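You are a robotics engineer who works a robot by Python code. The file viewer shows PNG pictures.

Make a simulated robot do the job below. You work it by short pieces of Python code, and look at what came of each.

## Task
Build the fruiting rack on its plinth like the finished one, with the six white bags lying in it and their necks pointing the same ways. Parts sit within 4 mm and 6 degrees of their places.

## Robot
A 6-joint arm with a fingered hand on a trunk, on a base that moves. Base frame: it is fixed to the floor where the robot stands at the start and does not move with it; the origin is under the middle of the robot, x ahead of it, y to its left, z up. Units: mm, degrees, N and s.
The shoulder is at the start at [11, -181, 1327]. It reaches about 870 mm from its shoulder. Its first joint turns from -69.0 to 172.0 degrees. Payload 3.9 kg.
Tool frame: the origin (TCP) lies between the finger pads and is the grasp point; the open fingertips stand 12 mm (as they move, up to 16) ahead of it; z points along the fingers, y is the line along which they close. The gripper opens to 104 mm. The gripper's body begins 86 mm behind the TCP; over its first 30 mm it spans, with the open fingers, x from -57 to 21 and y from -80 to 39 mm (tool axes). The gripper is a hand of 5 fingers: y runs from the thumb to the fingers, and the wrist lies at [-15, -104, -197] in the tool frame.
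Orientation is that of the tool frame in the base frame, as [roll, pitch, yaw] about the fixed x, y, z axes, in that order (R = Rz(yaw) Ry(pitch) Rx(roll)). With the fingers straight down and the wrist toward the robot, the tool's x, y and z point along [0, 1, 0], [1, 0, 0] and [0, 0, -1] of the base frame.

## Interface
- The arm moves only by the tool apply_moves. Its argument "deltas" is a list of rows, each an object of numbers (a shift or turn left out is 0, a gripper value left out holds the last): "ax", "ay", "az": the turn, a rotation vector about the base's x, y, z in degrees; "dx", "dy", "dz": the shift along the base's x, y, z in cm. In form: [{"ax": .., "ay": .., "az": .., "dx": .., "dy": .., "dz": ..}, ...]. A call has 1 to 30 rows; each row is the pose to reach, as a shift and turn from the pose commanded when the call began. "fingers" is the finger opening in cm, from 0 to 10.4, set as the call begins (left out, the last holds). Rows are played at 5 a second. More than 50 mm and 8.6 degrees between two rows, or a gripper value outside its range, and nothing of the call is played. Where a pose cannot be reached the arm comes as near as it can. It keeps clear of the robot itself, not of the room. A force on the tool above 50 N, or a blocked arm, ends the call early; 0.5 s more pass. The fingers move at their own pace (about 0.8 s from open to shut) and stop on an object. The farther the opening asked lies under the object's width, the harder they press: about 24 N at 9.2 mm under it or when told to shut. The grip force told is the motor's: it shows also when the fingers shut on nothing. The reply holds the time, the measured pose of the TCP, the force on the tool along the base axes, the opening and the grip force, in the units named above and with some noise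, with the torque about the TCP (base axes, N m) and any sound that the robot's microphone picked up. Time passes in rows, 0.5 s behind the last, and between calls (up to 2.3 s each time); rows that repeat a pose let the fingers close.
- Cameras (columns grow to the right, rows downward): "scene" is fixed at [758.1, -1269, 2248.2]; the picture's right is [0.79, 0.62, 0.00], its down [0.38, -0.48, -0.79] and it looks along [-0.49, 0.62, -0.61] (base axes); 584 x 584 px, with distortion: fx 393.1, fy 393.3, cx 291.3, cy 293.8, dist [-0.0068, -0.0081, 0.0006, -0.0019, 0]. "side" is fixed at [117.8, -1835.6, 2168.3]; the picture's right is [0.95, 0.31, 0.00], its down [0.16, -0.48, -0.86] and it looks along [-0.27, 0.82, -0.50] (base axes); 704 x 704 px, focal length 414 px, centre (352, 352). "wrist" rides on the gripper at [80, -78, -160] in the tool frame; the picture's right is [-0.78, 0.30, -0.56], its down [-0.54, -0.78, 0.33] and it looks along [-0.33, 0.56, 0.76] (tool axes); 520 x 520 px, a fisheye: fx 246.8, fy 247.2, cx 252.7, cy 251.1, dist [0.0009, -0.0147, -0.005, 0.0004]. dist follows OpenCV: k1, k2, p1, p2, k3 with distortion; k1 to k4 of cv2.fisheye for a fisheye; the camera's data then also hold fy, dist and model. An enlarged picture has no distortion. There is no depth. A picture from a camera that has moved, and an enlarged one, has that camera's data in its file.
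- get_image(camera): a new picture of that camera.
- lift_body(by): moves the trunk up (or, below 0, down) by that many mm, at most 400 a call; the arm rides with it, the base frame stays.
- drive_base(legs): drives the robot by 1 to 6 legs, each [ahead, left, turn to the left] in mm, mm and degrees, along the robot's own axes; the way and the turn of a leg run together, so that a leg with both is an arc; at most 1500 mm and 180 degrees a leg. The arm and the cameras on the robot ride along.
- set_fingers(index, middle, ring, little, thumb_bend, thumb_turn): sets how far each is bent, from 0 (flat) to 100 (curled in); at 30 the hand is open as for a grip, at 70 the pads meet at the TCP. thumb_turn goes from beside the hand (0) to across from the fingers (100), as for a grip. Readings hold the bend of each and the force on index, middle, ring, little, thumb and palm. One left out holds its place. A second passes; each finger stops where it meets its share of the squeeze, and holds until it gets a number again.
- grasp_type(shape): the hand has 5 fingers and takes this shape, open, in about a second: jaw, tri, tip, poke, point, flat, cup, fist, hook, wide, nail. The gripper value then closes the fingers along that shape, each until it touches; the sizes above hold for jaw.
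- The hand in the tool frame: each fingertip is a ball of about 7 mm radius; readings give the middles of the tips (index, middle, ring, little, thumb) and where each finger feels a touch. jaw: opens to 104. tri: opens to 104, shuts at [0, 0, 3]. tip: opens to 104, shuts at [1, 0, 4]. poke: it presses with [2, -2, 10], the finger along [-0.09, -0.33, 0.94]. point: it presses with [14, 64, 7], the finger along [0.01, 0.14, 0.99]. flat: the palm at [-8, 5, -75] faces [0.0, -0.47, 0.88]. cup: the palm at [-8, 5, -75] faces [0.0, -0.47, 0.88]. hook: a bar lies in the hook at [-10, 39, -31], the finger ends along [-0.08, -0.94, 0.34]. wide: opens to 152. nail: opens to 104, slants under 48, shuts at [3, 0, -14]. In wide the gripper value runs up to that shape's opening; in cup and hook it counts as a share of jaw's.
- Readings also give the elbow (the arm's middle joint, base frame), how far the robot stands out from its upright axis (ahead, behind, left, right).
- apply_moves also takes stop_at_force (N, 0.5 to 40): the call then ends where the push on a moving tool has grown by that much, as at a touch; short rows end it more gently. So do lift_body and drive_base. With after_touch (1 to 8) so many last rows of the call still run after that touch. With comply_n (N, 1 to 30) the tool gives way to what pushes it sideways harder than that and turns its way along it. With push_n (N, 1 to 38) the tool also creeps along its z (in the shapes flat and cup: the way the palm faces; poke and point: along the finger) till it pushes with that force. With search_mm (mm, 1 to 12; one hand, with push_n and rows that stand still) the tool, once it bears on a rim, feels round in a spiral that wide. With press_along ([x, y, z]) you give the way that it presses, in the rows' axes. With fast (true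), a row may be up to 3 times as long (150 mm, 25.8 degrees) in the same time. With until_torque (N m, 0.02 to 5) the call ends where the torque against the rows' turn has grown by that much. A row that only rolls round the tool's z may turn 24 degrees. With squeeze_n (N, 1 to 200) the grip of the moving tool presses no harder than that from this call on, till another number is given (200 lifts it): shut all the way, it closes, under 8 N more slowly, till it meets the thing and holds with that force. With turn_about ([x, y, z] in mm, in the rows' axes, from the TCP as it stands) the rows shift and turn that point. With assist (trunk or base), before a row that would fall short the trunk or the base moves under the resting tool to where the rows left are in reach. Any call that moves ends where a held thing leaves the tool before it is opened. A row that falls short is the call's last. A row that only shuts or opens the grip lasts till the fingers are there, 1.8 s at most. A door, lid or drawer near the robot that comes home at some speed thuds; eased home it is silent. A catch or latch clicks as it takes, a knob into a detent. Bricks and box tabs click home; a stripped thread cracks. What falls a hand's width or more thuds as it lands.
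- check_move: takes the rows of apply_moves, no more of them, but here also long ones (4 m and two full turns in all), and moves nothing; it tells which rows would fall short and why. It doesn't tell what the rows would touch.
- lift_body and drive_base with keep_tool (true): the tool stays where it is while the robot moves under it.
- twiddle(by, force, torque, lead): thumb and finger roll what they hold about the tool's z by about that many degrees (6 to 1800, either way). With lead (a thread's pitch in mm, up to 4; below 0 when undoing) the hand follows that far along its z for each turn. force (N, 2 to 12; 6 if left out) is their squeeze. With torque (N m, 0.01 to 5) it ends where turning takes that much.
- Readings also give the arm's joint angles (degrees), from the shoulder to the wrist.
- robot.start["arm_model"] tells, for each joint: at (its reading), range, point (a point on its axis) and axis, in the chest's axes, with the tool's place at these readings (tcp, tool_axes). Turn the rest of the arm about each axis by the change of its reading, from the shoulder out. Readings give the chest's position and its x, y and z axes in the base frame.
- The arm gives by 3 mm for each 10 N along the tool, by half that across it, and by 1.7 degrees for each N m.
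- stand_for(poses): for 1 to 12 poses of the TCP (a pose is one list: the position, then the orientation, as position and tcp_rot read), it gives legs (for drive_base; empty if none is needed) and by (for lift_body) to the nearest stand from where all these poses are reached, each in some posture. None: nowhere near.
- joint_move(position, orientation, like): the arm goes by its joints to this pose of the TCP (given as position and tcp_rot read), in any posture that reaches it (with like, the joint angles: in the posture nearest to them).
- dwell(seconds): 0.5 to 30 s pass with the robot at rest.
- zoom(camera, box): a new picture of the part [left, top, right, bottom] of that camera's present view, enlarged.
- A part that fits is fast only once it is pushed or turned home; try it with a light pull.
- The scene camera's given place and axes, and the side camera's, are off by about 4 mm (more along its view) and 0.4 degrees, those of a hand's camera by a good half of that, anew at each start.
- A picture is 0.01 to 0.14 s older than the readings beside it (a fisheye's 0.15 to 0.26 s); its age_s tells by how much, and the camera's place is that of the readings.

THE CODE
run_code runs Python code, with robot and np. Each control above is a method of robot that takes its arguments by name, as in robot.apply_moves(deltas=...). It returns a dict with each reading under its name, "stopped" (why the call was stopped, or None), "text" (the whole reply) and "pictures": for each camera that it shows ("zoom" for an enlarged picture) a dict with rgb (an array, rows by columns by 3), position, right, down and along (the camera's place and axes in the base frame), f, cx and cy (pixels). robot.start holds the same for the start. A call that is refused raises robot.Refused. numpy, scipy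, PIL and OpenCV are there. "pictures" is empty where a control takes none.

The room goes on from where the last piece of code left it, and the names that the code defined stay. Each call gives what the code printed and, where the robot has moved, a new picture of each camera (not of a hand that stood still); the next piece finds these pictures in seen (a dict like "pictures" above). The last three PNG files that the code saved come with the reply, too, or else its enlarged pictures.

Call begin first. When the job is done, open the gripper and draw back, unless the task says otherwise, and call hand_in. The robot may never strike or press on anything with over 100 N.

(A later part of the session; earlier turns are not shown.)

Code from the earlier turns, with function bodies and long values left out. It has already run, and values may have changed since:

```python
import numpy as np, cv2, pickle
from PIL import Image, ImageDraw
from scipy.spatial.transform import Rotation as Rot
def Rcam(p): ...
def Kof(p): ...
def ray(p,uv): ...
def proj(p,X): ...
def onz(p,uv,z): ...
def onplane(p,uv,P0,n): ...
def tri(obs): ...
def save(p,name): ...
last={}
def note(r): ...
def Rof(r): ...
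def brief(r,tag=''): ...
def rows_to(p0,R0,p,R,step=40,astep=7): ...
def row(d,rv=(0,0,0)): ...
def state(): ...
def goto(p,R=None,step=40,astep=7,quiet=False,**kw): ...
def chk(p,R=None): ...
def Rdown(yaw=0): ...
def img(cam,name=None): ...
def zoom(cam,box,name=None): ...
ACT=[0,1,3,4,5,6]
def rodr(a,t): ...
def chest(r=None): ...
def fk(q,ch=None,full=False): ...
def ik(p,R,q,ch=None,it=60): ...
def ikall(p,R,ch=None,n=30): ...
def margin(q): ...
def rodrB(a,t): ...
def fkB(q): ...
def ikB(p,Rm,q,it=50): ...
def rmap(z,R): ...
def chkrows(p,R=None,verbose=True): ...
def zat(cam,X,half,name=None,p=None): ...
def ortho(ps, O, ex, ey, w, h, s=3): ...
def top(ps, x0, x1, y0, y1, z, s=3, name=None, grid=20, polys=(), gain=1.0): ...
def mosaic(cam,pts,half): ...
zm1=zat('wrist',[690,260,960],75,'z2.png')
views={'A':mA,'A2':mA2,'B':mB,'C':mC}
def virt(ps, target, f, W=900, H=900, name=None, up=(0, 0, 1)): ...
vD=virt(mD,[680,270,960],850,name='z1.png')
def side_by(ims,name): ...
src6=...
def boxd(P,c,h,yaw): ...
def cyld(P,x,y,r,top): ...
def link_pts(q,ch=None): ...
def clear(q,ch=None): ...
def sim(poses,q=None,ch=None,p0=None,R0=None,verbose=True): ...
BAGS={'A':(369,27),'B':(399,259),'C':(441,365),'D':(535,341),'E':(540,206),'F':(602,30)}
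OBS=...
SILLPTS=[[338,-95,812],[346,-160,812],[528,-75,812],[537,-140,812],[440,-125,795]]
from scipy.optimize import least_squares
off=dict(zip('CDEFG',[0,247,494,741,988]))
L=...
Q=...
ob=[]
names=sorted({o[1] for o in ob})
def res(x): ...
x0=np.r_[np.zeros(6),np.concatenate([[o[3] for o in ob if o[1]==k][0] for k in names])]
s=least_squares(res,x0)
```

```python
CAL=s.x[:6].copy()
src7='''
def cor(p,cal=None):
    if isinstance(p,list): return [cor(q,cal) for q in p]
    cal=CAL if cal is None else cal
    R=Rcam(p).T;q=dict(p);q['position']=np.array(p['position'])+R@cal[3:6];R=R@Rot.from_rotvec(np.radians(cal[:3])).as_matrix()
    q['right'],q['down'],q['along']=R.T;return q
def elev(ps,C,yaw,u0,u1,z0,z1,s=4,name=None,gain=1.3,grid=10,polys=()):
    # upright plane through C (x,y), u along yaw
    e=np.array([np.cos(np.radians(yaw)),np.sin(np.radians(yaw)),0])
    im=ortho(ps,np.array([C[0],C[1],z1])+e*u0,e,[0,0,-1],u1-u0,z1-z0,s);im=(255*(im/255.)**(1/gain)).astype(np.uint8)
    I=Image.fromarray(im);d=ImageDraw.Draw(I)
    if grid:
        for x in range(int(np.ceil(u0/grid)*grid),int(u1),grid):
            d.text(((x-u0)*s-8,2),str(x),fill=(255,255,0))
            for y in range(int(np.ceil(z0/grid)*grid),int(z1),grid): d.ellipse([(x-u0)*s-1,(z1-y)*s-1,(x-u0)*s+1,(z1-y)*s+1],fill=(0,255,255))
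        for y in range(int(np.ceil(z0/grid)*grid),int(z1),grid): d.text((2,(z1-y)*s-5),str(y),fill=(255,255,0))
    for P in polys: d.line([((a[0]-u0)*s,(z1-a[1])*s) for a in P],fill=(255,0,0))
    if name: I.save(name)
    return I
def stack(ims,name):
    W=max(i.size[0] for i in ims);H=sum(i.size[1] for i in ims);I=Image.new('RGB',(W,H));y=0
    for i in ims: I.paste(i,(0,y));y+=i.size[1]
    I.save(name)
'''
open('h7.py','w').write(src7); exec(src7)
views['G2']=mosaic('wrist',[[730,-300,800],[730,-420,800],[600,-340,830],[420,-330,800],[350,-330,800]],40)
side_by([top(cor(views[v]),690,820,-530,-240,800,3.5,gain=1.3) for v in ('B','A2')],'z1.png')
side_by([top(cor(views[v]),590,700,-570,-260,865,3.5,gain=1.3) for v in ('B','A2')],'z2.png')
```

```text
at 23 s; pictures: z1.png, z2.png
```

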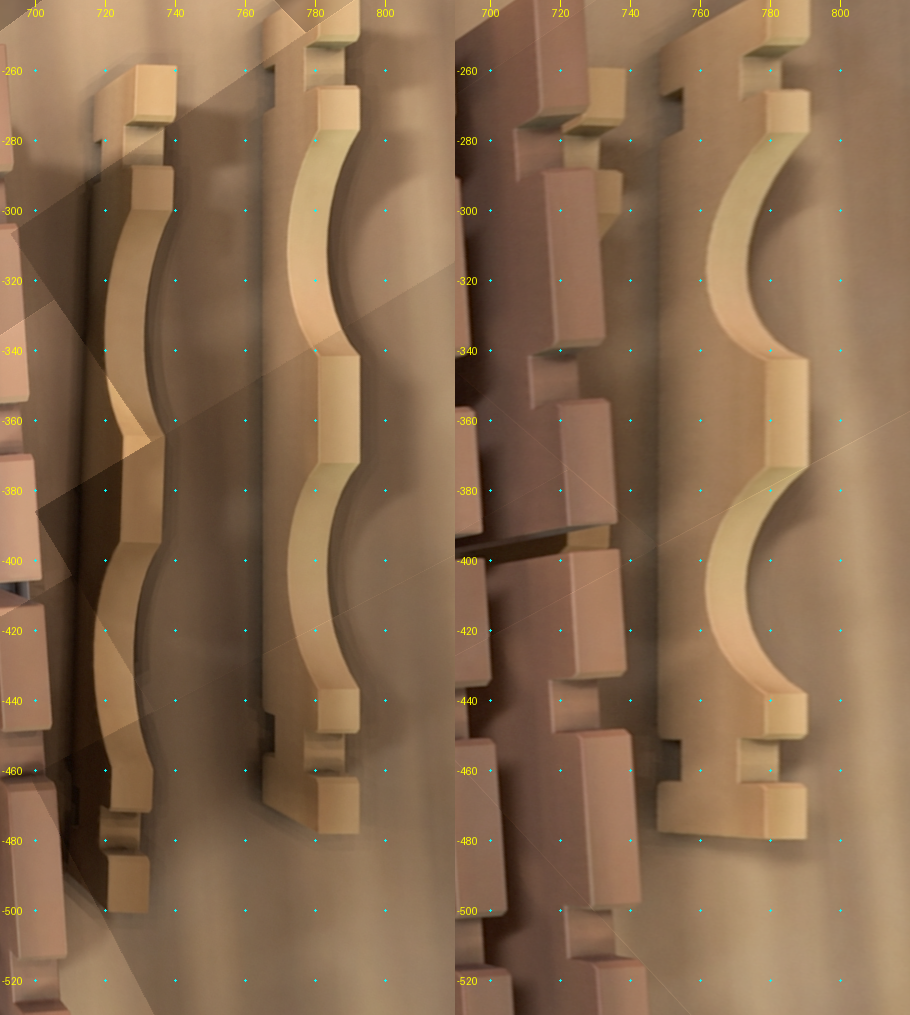

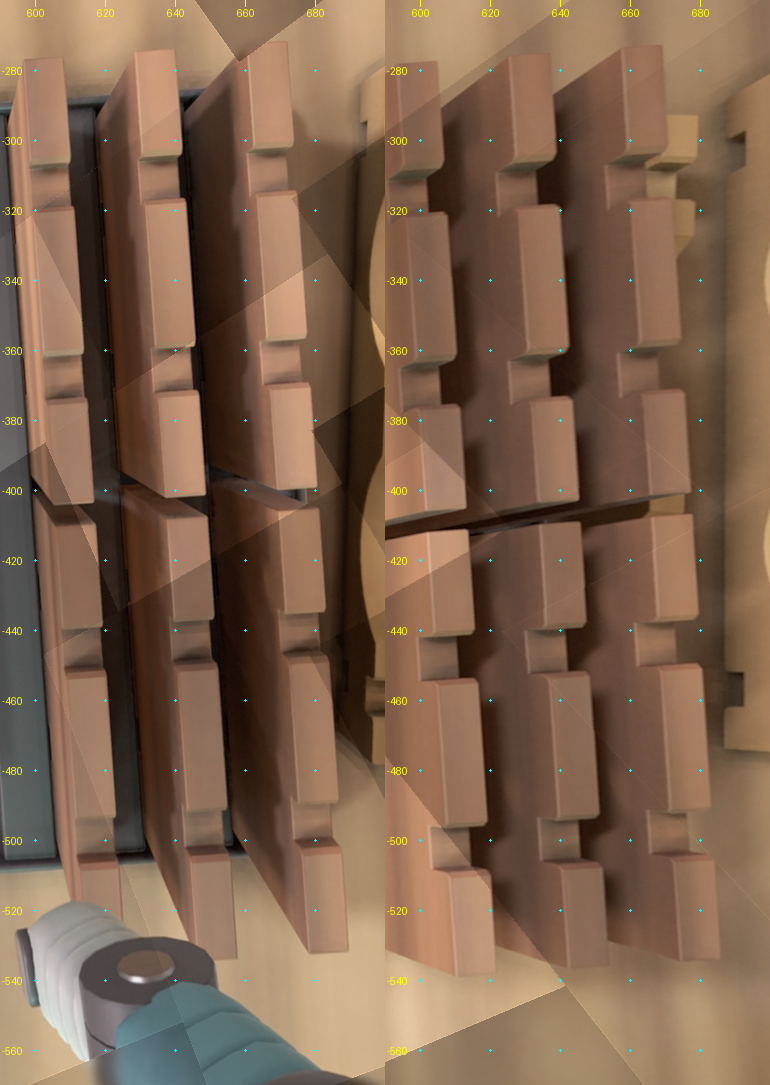

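```python
stack([elev(cor(views['A2']),(783,-357),90,-135,135,755,810,4),elev(cor(views['G2']),(783,-357),90,-135,135,755,810,4),elev(cor(views['A']),(604.5,-408),93.6,-135,135,755,875,4)],'z1.png')
# the model, from views C and D
vDc=cor(vD)
zm1c=cor(zm1)
for k,(a,b) in {'wall top L front':((411,194),(414,433)),'wall top R front':((507,257),(664,300)),'far wall L back':((357,68),(192,167)),'plinth R':((450,414),(622,623)),'plinth L':((372,412),(435,758)),'green1 far top L':((385,57),(224,101))}.items(): print(k,*tri([(zm1c,a),(vDc,b)]))
```

```text
wall top L front [ 618.51  205.75 1098.2 ] [1.4 1.4]
wall top R front [ 752.81  213.35 1095.59] [0.6 0.6]
far wall L back [ 609.6   418.97 1096.35] [1. 1.]
plinth R [767.41 187.55 793.62] [0.7 0.7]
plinth L [603.68 179.76 782.38] [2. 2.]
green1 far top L [ 639.26  432.6  1117.13] [0.2 0.2]
at 23 s; pictures: z1.png
```

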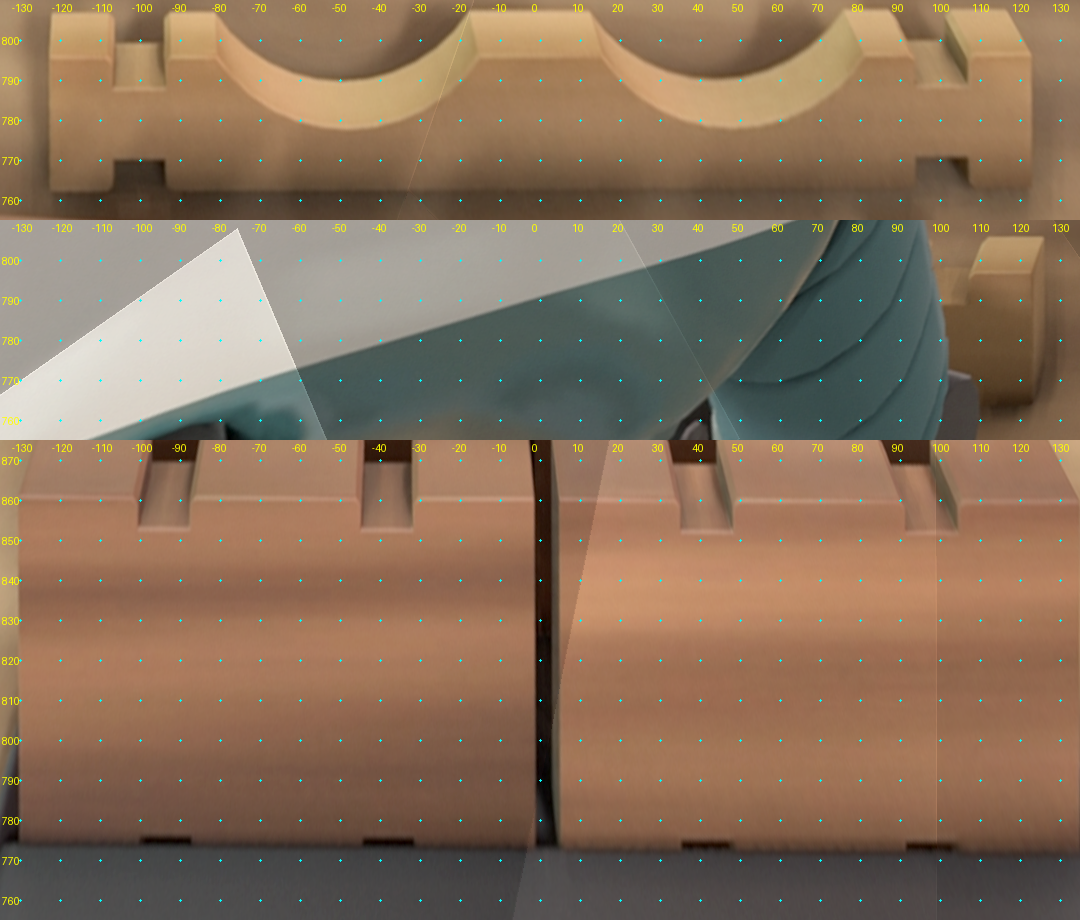

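```python
def fingers(mm,n=3,**kw):
    r=note(robot.apply_moves(deltas=[row((0,0,0))]*n,fingers=mm/10,**kw));return r
def hb(r=None):
    r=r or last;print('gap',r['finger_gap'],'ff',r['finger_force'],r['finger forces'],'tips',r['fingertips'],'bend',r['bend'])
goto([480,-250,980],Rdown(15))
r=note(robot.grasp_type(shape='tri'));hb()
fingers(20,5);hb()
S=robot.start['pictures']
zat('side',np.array(last['position'])+[0,0,50],45,'z1.png')
zat('scene',np.array(last['position'])+[0,0,50],45,'z2.png');
```

```text
pos [ 480.1 -247.4  981.3] rot [-179.9    0.1  105. ] F [-0.6  0.  -0.2] T [-0.03, 0.0, -0.01] gap 103.5 ff 0.1 stop: None
gap 102.1 ff 0.1 [0.0, 0.0, 0.0, 0.0, 0.0, 0.0] tips [[9.2, 58.0, 3.4], [-8.9, 59.2, 4.4], [-25.0, -7.0, -51.9], [-37.1, -9.6, -56.5], [0.2, -59.4, 3.0]] bend [31.0, 30.0, 93.0, 93.0, 30.0, 97.0]
gap 19.8 ff 0.0 [0.1, 0.1, 0.0, 0.0, 0.0, 0.0] tips [[9.0, 17.3, 3.3], [-8.1, 17.4, 4.0], [-24.7, -7.3, -54.3], [-35.8, -9.3, -62.3], [-0.3, -17.9, 2.9]] bend [63.0, 62.0, 95.0, 96.0, 62.0, 100.0]
at 29 s; pictures: scene, wrist, side, z1.png, z2.png
```

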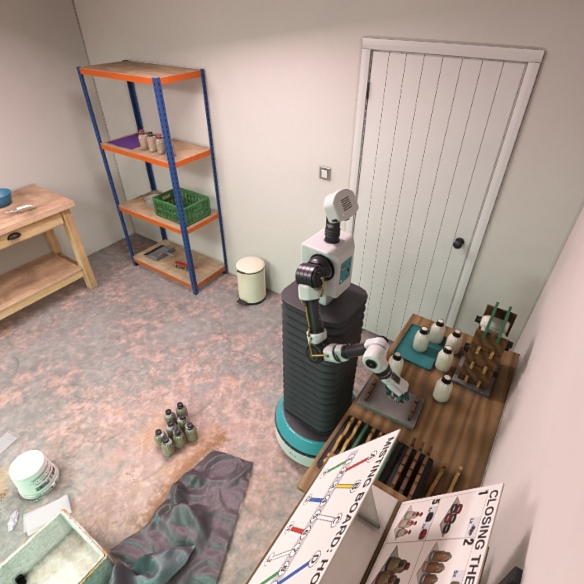

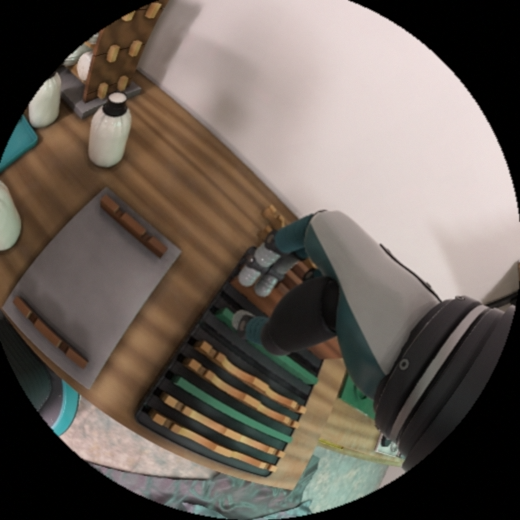

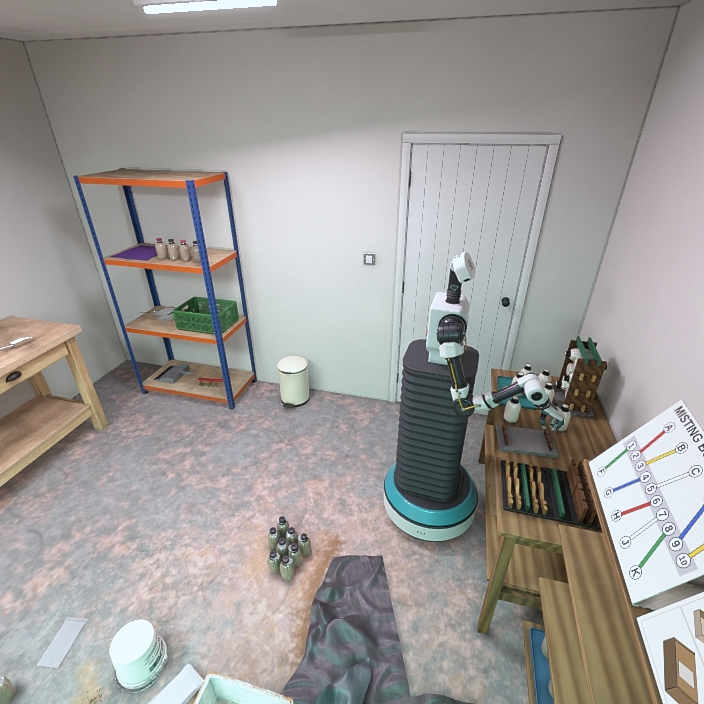

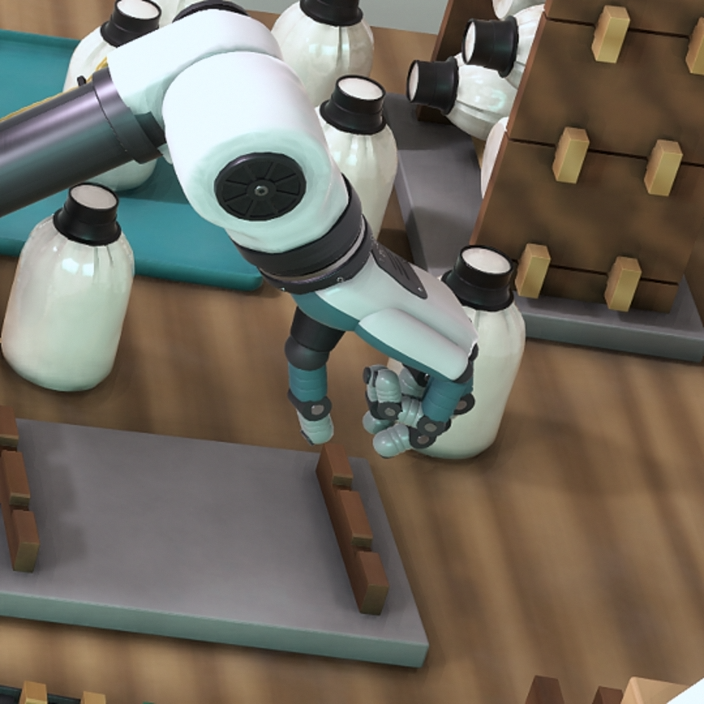

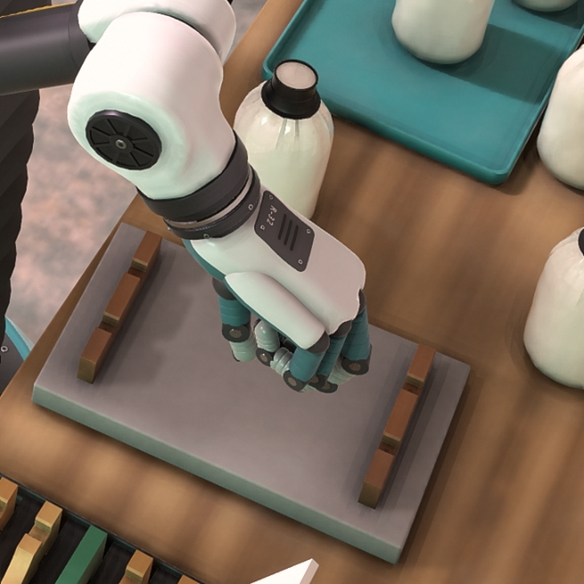

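```python
state()
def T2W(X,r=None):
    r=r or last;return np.array(r['position'])+Rof(r).apply(X)
def toolplane(ps,x,y0,y1,z0,z1,s=5,gain=1.4,r=None):
    r=r or last;R=Rof(r).as_matrix()
    im=ortho(ps,T2W([x,y0,z0],r),R[:,1],R[:,2],y1-y0,z1-z0,s);im=(255*(im/255.)**(1/gain)).astype(np.uint8)
    I=Image.fromarray(im);d=ImageDraw.Draw(I)
    for a in range(int(np.ceil(y0/10)*10),int(y1),10):
        d.text(((a-y0)*s-8,2),str(a),fill=(255,255,0))
        for b in range(int(np.ceil(z0/10)*10),int(z1),10): d.ellipse([(a-y0)*s-1,(b-z0)*s-1,(a-y0)*s+1,(b-z0)*s+1],fill=(255,0,0))
    for b in range(int(np.ceil(z0/10)*10),int(z1),10): d.text((2,(b-z0)*s-5),str(b),fill=(255,255,0))
    for t in r['fingertips']: d.ellipse([(t[1]-7-y0)*s,(t[2]-7-z0)*s,(t[1]+7-y0)*s,(t[2]+7-z0)*s],outline=(255,0,0))
    return I
w=cor(mosaic('wrist',[T2W([0,0,-20])],70))
sd=zat('side',T2W([0,0,-30]),25)
side_by([toolplane(w,6,-60,70,-90,20,4.5),toolplane([sd],-6,-60,70,-90,20,4.5)],'z1.png')
save(w[1],'z2.png')
```

```text
at 29 s; pictures: scene, wrist, side, z1.png, z2.png
```

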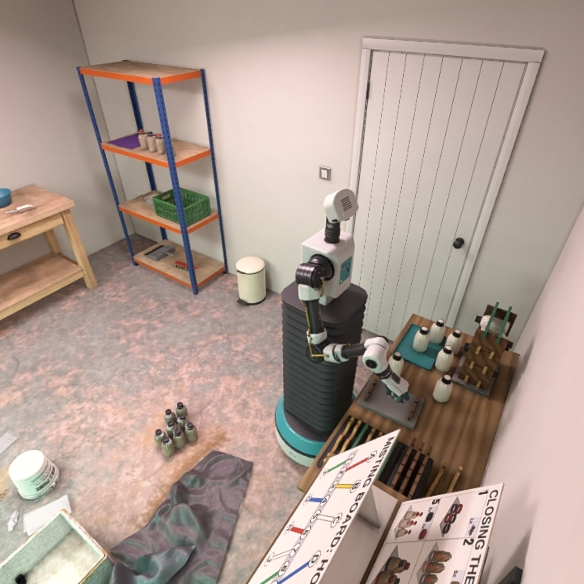

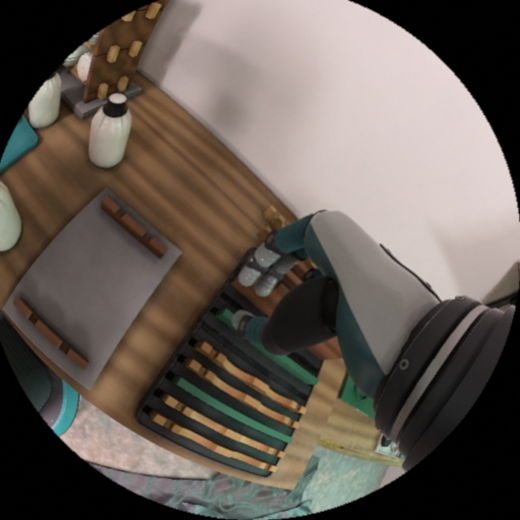

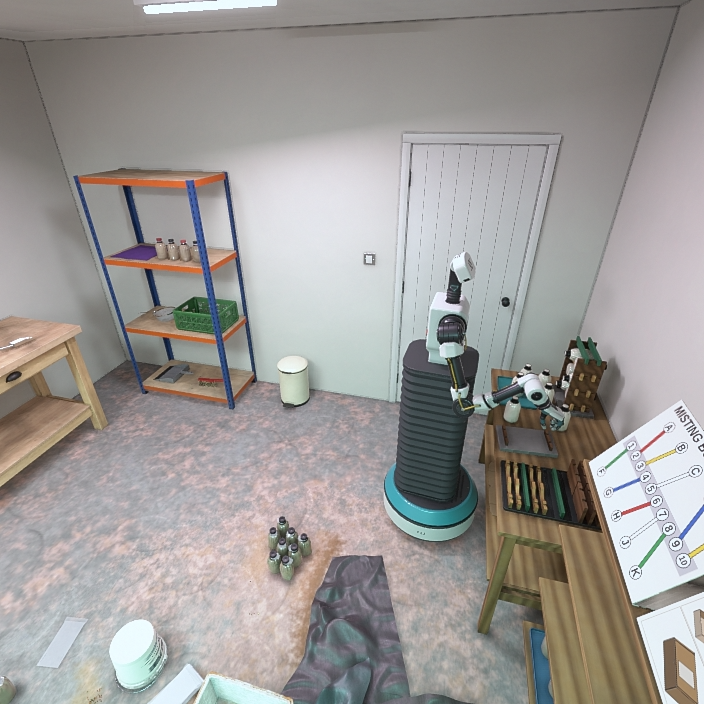

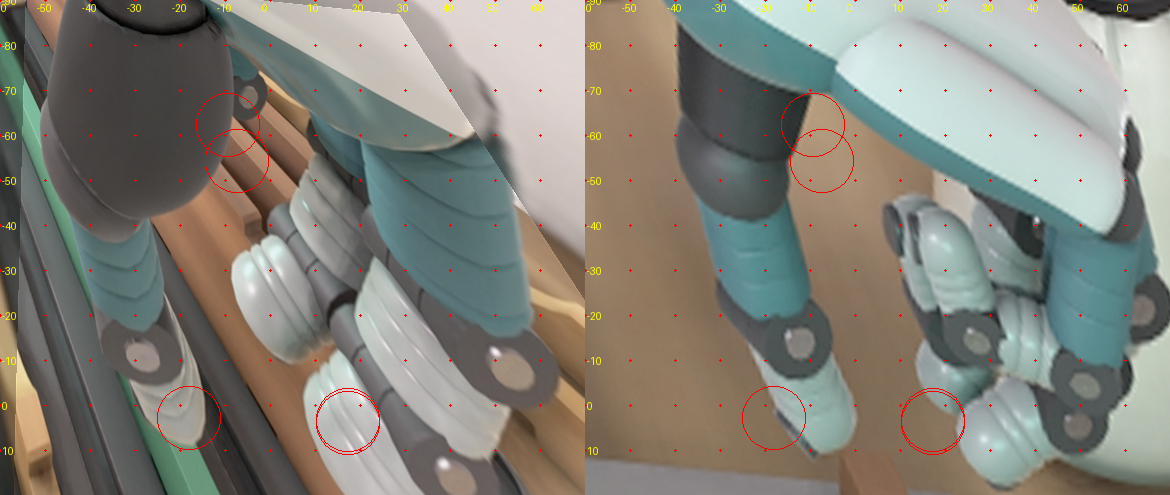

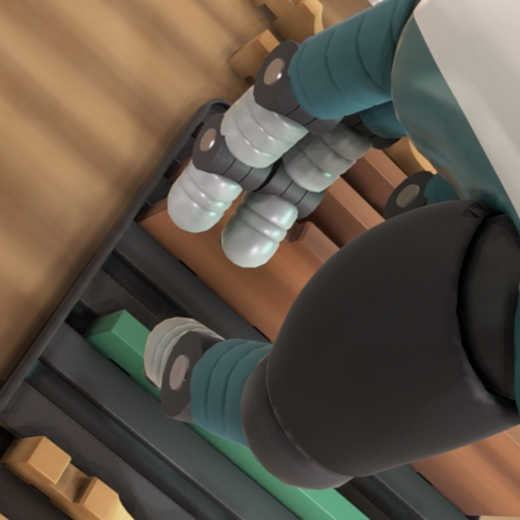

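```python
P=np.array([480,-330,1020.]);d=P-S['side']['position'];d/=np.linalg.norm(d)
y=np.cross(d,[0,0,1]);y/=np.linalg.norm(y);Rv=Rot.from_matrix(np.array([d,y,np.cross(d,y)]).T)
print(Rv.as_matrix())
ok,q=sim([(P,Rv)]);chkrows(P,Rv)
```

```text
[[ 0.19  0.97 -0.14]
 [ 0.78 -0.23 -0.58]
 [-0.6   0.   -0.8 ]]
[ 480. -330. 1020.] err 0.0 margin 18 jump 6 (160, 'bagA', 'fore') q [ 19.38  -4.69 101.9  -41.64 -85.15  -9.14]
every row is in reach
at 29 s; pictures: scene, wrist, side
```

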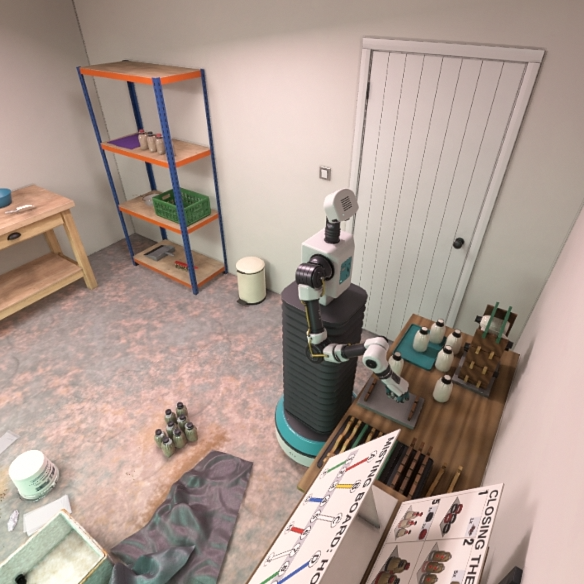

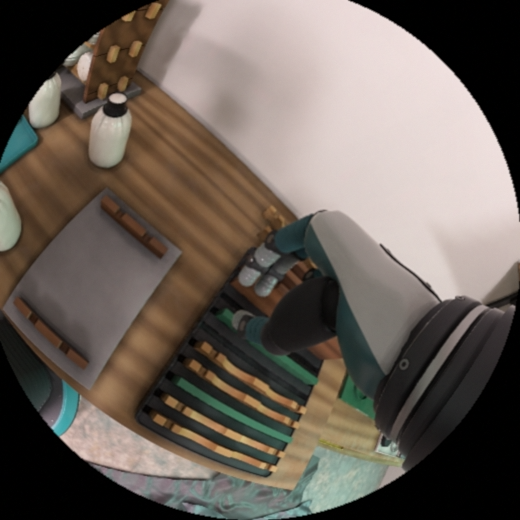

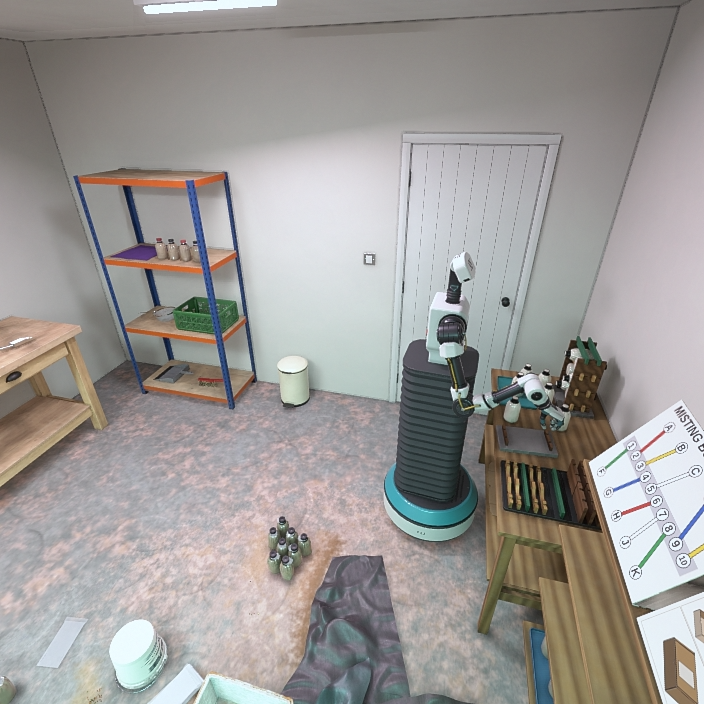

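```python
goto(P,Rv);state()
views['H']=mosaic('wrist',SILLPTS+[[400,-330,800],[620,-340,860]],40)
prof={}
for shp,gaps in (('tri',(18,)),('tip',(18,)),('jaw',(18,36,74,90))):
    note(robot.grasp_type(shape=shp))
    for g in gaps:
        fingers(g,5);print(shp,g,end=' ');hb()
        prof[shp,g]=(zat('side',T2W([0,0,-40]),30),dict(last))
ims=[toolplane([z],0,-80,85,-100,25,3.6,r=r_) for (z,r_) in prof.values()]
side_by(ims[:2],'z1.png');side_by(ims[2:4],'z2.png');side_by(ims[4:],'z3.png')
```

```text
pos [ 480.6 -331.8 1018.5] rot [179.9  36.3  76.2] F [ 0.5 -0.9  0.1] T [0.0, -0.03, 0.0] gap 19.8 ff 0.1 stop: None
tri 18 gap 16.6 ff 0.1 [0.0, 0.0, 0.0, 0.0, 0.0, 0.0] tips [[9.4, 14.9, 4.3], [-8.4, 15.9, 3.0], [-24.7, -7.3, -54.3], [-37.1, -8.2, -61.8], [-0.4, -16.0, 2.7]] bend [63.0, 64.0, 95.0, 96.0, 64.0, 100.0]
tip 18 gap 19.2 ff 0.0 [0.0, 0.0, 0.0, 0.1, 0.0, 0.0] tips [[1.0, 15.5, 4.8], [-8.9, -3.2, -47.0], [-24.7, -7.3, -54.3], [-37.1, -8.2, -61.8], [-0.3, -17.5, 3.1]] bend [63.0, 93.0, 95.0, 96.0, 63.0, 100.0]
jaw 18 gap 16.6 ff 0.0 [0.0, 0.1, 0.0, 0.0, 0.0, 0.0] tips [[6.2, 15.8, 3.9], [-11.2, 16.0, 4.5], [-27.2, 17.2, 0.8], [-43.3, 18.5, -12.0], [-0.9, -16.7, 2.9]] bend [63.0, 63.0, 63.0, 62.0, 63.0, 100.0]
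jaw 36 gap 33.9 ff 0.1 [0.0, 0.0, 0.0, 0.0, 0.1, 0.0] tips [[5.7, 23.6, 4.0], [-10.6, 25.2, 4.4], [-26.4, 26.5, -0.8], [-43.3, 27.3, -11.0], [0.3, -26.4, 2.8]] bend [56.0, 56.0, 56.0, 57.0, 57.0, 100.0]
jaw 74 gap 75.6 ff 0.1 [0.0, 0.0, 0.0, 0.0, 0.0, 0.0] tips [[6.0, 43.8, 4.1], [-11.0, 44.4, 4.2], [-27.9, 44.4, 0.2], [-41.8, 44.7, -13.0], [0.2, -45.3, 2.5]] bend [41.0, 41.0, 42.0, 43.0, 41.0, 99.0]
jaw 90 gap 91.3 ff 0.0 [0.0, 0.0, 0.0, 0.0, 0.0, 0.0] tips [[6.0, 51.7, 3.7], [-10.6, 52.0, 3.5], [-26.8, 51.9, -0.1], [-42.9, 51.4, -16.0], [0.0, -53.5, 3.2]] bend [35.0, 35.0, 36.0, 36.0, 35.0, 98.0]
at 47 s; pictures: scene, wrist, side, z1.png, z2.png, z3.png
```

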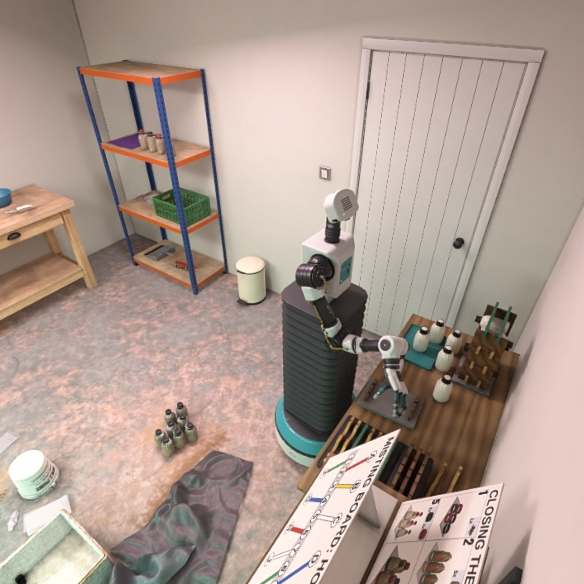

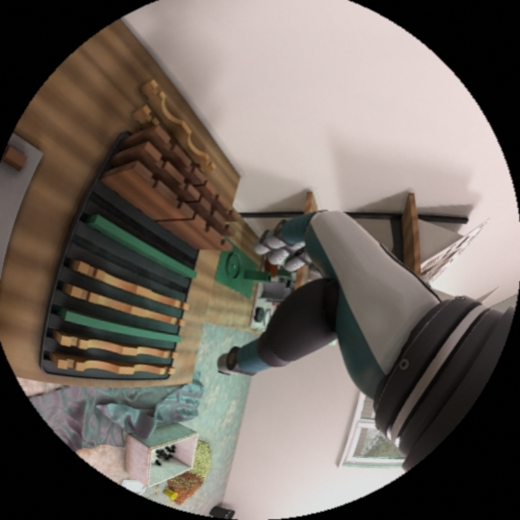

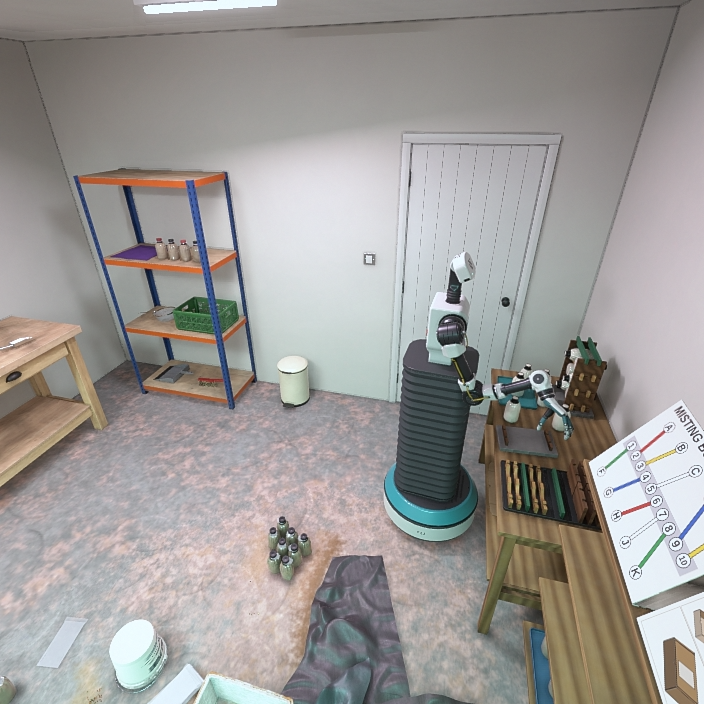

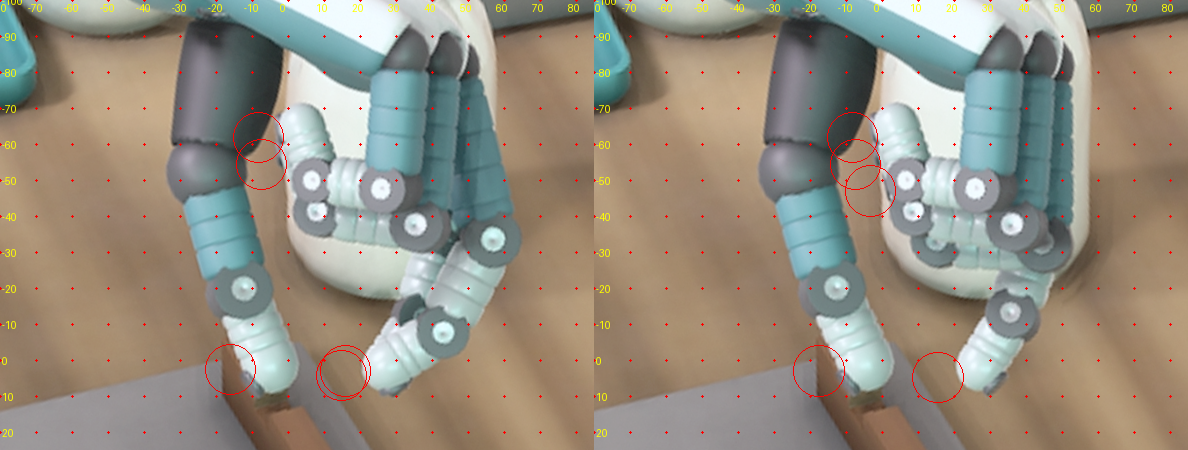

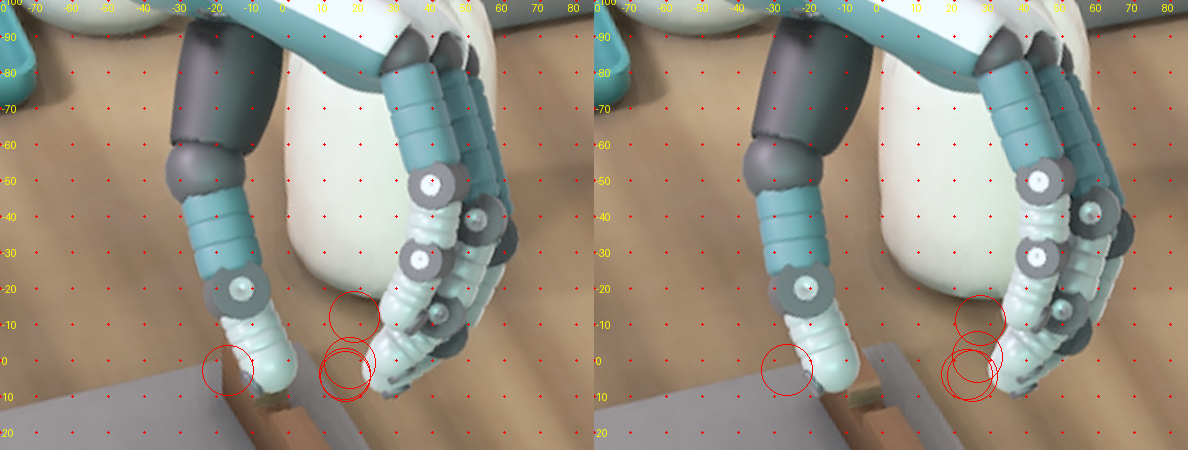

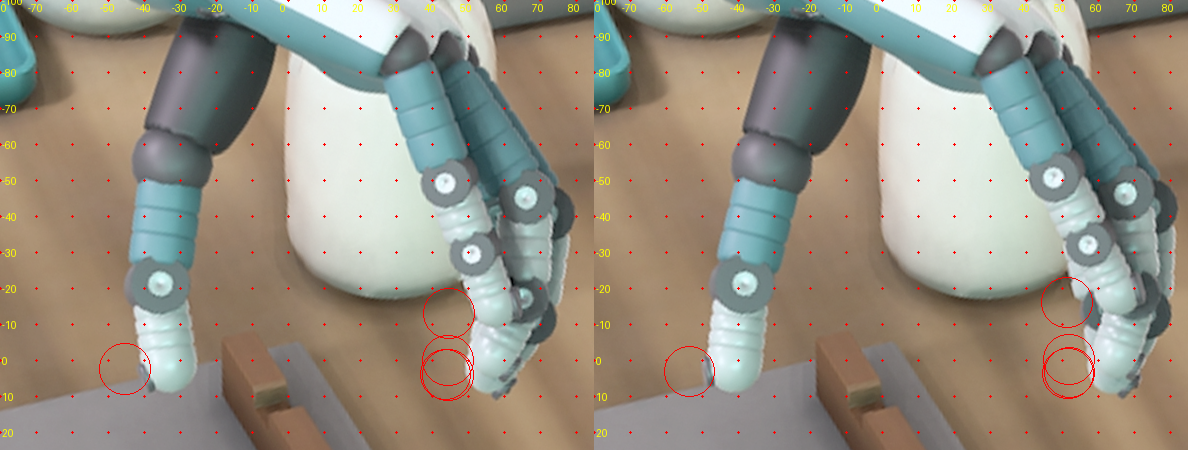

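```python
src8='''
from scipy.optimize import least_squares
from scipy.ndimage import gaussian_filter1d
DIM=dict(t=12.,nw=6.6,nd=8.,c=1.2,rL=123.,rH=34.,N=100.5,cc=48.,ch=32.5,cd=18.,wL=65.,wH=95.,M=28.,sH=21.,pL=124.,pW=81.,gH=34.)
def notch(u,w,sg,D):  # sg=+1: cut upward from w, walking +u
    a,c,d=D['nw'],D['c'],D['nd']
    return [(u-a-c,w),(u-a,w+sg*c),(u-a,w+sg*d),(u+a,w+sg*d),(u+a,w+sg*c),(u+a+c,w)]
def profile(kind,D):
    # origin: middle of the top face, w up
    if kind in('rail','tie'):
        L,N=D['rL'],D['N'];H=D['rH'] if kind=='rail' else D['gH']
        b=[(-L,-H)]+notch(-N,-H,1,D)+notch(N,-H,1,D)+[(L,-H)]
        if kind=='tie': return np.array(b+[(L,0),(-L,0)])
        R=(D['ch']**2+D['cd']**2)/2/D['cd'];a=np.arcsin(D['ch']/R);th=np.linspace(-a,a,9)
        cr=lambda u:[(u+R*np.sin(x),R-D['cd']-R*np.cos(x)) for x in th]
        return np.array(b+([(-L,0)]+notch(-N,0,-1,D)+cr(-D['cc'])+cr(D['cc'])+notch(N,0,-1,D)+[(L,0)])[::-1])
    if kind in('wall','sill'):
        L,M=D['wL'],D['M'];H=D['wH'] if kind=='wall' else D['sH']
        b=[(-L,-H)]+(notch(-M,-H,1,D)+notch(M,-H,1,D) if kind=='wall' else [])+[(L,-H)]
        return np.array(b+([(-L,0)]+notch(-M,0,-1,D)+notch(M,0,-1,D)+[(L,0)])[::-1])
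    if kind=='plinth': return np.array([(-D['pL'],-22),(D['pL'],-22),(D['pL'],0),(-D['pL'],0)])
def thick(kind,D): return 2*D['pW'] if kind=='plinth' else D['t']
def edges(kind,D):
    P=profile(kind,D);Q=np.roll(P,-1,0);h=thick(kind,D)/2;n=len(P)
    f=lambda P,v:np.c_[P[:,0],np.full(n,v),P[:,1]]
    return np.r_[f(P,-h),f(P,h),f(P,-h)],np.r_[f(Q,-h),f(Q,h),f(P,h)]
def samples(kind,D,sp=3.):
    A,B=edges(kind,D);P=profile(kind,D);n=len(P);ids=[];fr=[]
    d1=P-np.roll(P,1,0);d2=np.roll(P,-1,0)-P;l1=np.linalg.norm(d1,axis=1);l2=np.linalg.norm(d2,axis=1);cs=(d1*d2).sum(1)/l1/l2
    for i in range(3*n):
        l=np.linalg.norm(B[i]-A[i])
        if l<4: continue
        if i>=2*n and (cs[i-2*n]>0.9): continue
        k=max(1,int((l-3)/(sp*(0.6 if i>=2*n else 1))))
        for j in range(k): ids.append(i);fr.append((1.5+(l-3)*(j+.5)/k)/l)
    return np.array(ids),np.array(fr)
_mk={}
def inside(kind,Xl,D):
    key=(kind,tuple(D.values()))
    if key not in _mk:
        m=np.zeros((600,1200),np.uint8);P=profile(kind,D);cv2.fillPoly(m,[np.round((P*4+[600,550])*16).astype(np.int32)],1,shift=4);_mk[key]=cv2.erode(m,np.ones((3,3),np.uint8))
    c=np.round(Xl[...,0]*4+600).astype(int);r=np.round(Xl[...,2]*4+550).astype(int)
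    ok=(c>=0)&(c<1200)&(r>=0)&(r<600)&(np.abs(Xl[...,1])<thick(kind,D)/2-0.1)
    return ok&(_mk[key][np.clip(r,0,599),np.clip(c,0,1199)]>0)
def Rz(a): return Rot.from_euler('z',a,degrees=True).as_matrix()
def part(kind,p,yaw=0,R=None): return dict(kind=kind,p=np.array(p,float),R=Rz(yaw) if R is None else np.array(R))
def pstr(P):
    y,pi,ro=Rot.from_matrix(P['R']).as_euler('ZYX',degrees=True);return '%s p=%s yaw %.2f pitch %.2f roll %.2f'%(P['kind'],np.round(P['p'],2),y,pi,ro)
STEP=np.r_[np.arange(0.8,12,0.6),np.arange(12,200,2.5)]
def handcaps(r):
    t=np.array(r['fingertips'],float);C=[]
    k=t[4]+[0,-8,-21] if t[4][1]>-30 else t[4]+[0,-2,-24]
    C+=[(t[4],k,9.5),(k,[0,k[1]-7,-52],11),([0,k[1]-7,-52],[8,-25,-85],19),([8,-25,-85],[0,-40,-120],22)]
    for i in range(4):
        if t[i][2]>-30: C+=[(t[i],t[i]+[0,13,-13],10),(t[i]+[0,13,-13],[t[i][0]+3,max(45,t[i][1]+12),-38],11),([t[i][0]+3,max(45,t[i][1]+12),-38],[t[i][0]+5,35,-85],12)]
        else: C+=[(t[i],t[i]+[0,3,15],9),(t[i]+[0,3,15],t[i]+[0,35,15],10)]
    for x in (8,-15,-40): C+=[([x,30,-88],[x,-55,-135],18)]
    return [(T2W(a,r),T2W(b,r),q) for a,b,q in C]
def visible(X,o,occ,D,caps=(),boxes=()):
    d=o-X;L=np.linalg.norm(d,axis=1);d=d/L[:,None];Y=X[:,None]+d[:,None]*STEP[None,:,None];v=np.ones(len(X),bool)
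    for Q in occ:
        if np.linalg.norm(Q['p']-X.mean(0))>450: continue
        v&=~inside(Q['kind'],(Y-Q['p'])@Q['R'],D).any(1)
    for f in boxes: v&=~(f(Y.reshape(-1,3))<0).reshape(Y.shape[:2]).any(1)
    for a,b,q in caps:
        for s in np.linspace(0,1,6):
            c=a+(b-a)*s;w=c-X;tt=np.clip((w*d).sum(1),0,L);v&=np.linalg.norm(w-d*tt[:,None],axis=1)>q
    return v
def measure(P,ps,occ,D,rng,caps=(),boxes=(),thr=0.045,sp=3.):
    ids,fr=samples(P['kind'],D,sp);A,B=edges(P['kind'],D);Xl=A[ids]+(B-A)[ids]*fr[:,None];El=(B-A)[ids];El/=np.linalg.norm(El,axis=1)[:,None]
    X=Xl@P['R'].T+P['p'];E=El@P['R'].T;o=np.array(ps[0]['position'])
    d=X-o;L=np.linalg.norm(d,axis=1);d/=L[:,None];n=np.cross(d,E);sn=np.linalg.norm(n,axis=1);n/=sn[:,None]+1e-9
    v=visible(X,o,occ,D,caps,boxes)&(sn>0.35)&(d@ps[0]['along']>0.5)
    best=np.zeros(len(X));bi=np.full(len(X),-1)
    for i,p in enumerate(ps):
        if p.get('dist') is not None and len(ps)>1: continue
        u=proj(p,X);W=p['rgb'].shape[1];sc=np.linalg.norm(proj(p,X+n)-u,axis=1);m=(u>sc[:,None]*(rng+1)+2).all(1)&(u<W-3-sc[:,None]*(rng+1)).all(1)&(sc>best)
        best[m]=sc[m];bi[m]=i
    v&=bi>=0;h=0.15;s=np.arange(-rng-0.9,rng+0.91,h);off=np.zeros(len(X));st=np.zeros(len(X))
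    # the offset of the nearest other parallel visible edge limits the search
    for i in set(bi[v]):
        k=np.where(v&(bi==i))[0];p=ps[i]
        if '_l' not in p: p['_l']=np.log(p['rgb'].astype(np.float32)+25)
        Y=X[k,None,None]+n[k,None,None]*s[None,:,None,None]+E[k,None,None]*np.linspace(-1.2,1.2,5)[None,None,:,None]
        u=proj(p,Y.reshape(-1,3)).reshape(len(k),-1,2).astype(np.float32)
        I=cv2.remap(p['_l'],u[...,0],u[...,1],cv2.INTER_LINEAR).reshape(len(k),len(s),5,3).mean(2)
        g=np.linalg.norm(gaussian_filter1d(I,2.0,axis=1,order=1,mode='nearest'),axis=2)/h
        pk=(g[:,1:-1]>g[:,:-2])&(g[:,1:-1]>=g[:,2:])&(np.abs(s[1:-1])<=rng)
        sc=np.where(pk,g[:,1:-1]*np.exp(-(s[1:-1]/rng)**2*1.5),0);j=sc.argmax(1)+1;ar=np.arange(len(k))
        a,b,c=g[ar,j-1],g[ar,j],g[ar,j+1];off[k]=s[j]+h*np.clip(0.5*(a-c)/(a-2*b+c-1e-9),-1,1);st[k]=np.where(sc.max(1)>0,b,0)
    v&=st>thr;Y=(X+n*off[:,None]-o)[v];Y/=np.linalg.norm(Y,axis=1)[:,None]
    return dict(ids=ids[v],fr=fr[v],d=Y,dc=Y@Rcam(ps[0]).T,o=o,w=np.minimum(1,st[v]/0.15)**.5*np.minimum(1,best[v]/2.5)**.5,X=X[v],off=off[v])
def eres(P,m,D,o=None,d=None,AB=None):
    A,B=AB or edges(P['kind'],D);i=m['ids'];E=(B-A)[i];X=(A[i]+E*m['fr'][:,None])@P['R'].T+P['p'];E=E@P['R'].T
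    o=m['o'] if o is None else o;d=m['d'] if d is None else d;n=np.cross(d,E);n/=np.linalg.norm(n,axis=1)[:,None]
    return ((X-o)*n).sum(1)*m['w']
def moved(P,x): return dict(kind=P['kind'],p=P['p']+P['R']@x[:3],R=P['R']@Rot.from_rotvec(np.radians(x[3:6])).as_matrix())
def draw(p,Ps,occ=None,D=None,name=None,caps=(),boxes=(),ms=()):
    D=D or DIM;I=Image.fromarray(p['rgb']);dr=ImageDraw.Draw(I)
    for P in Ps:
        ids,fr=samples(P['kind'],D,2.);A,B=edges(P['kind'],D);X=(A[ids]+(B-A)[ids]*fr[:,None])@P['R'].T+P['p']
        X=X[visible(X,np.array(p['position']),occ if occ is not None else Ps,D,caps,boxes)]
        if len(X):
            for u in proj(p,X): dr.rectangle([u[0]-.4,u[1]-.4,u[0]+.6,u[1]+.6],fill=(0,80,255) if P['kind']!='tie' else (255,0,0))
    if name: I.save(name)
    return I
'''
open('h8.py','w').write(src8); exec(src8)
def plinth_parts(c,yaw,D):
    R=Rz(yaw);c=np.array(c,float)
    return [part('sill',c+R@[-D['N'],0,0],yaw+90),part('sill',c+R@[D['N'],0,0],yaw+90),part('plinth',c-[0,0,D['sH']],yaw)]
PL=plinth_parts([430.4,-111.5,804.4],8.05,DIM)
v=virt(cor(views['G']),[430,-110,800],1100,1000,700,up=(0,1,0));draw(v,PL,name='z1.png')
TR=[part('rail',[334,-425,800],93.5),part('rail',[365.5,-423,800],93.5),part('tie',[397,-421,800],93.5),part('rail',[428.5,-419,800],93.5),part('rail',[460,-417,800],93.5),part('tie',[523,-413,800],93.5)]
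top(cor(views['A']),310,600,-570,-270,800,3.5,'z2.png');
```

```text
at 47 s; pictures: z1.png, z2.png
```

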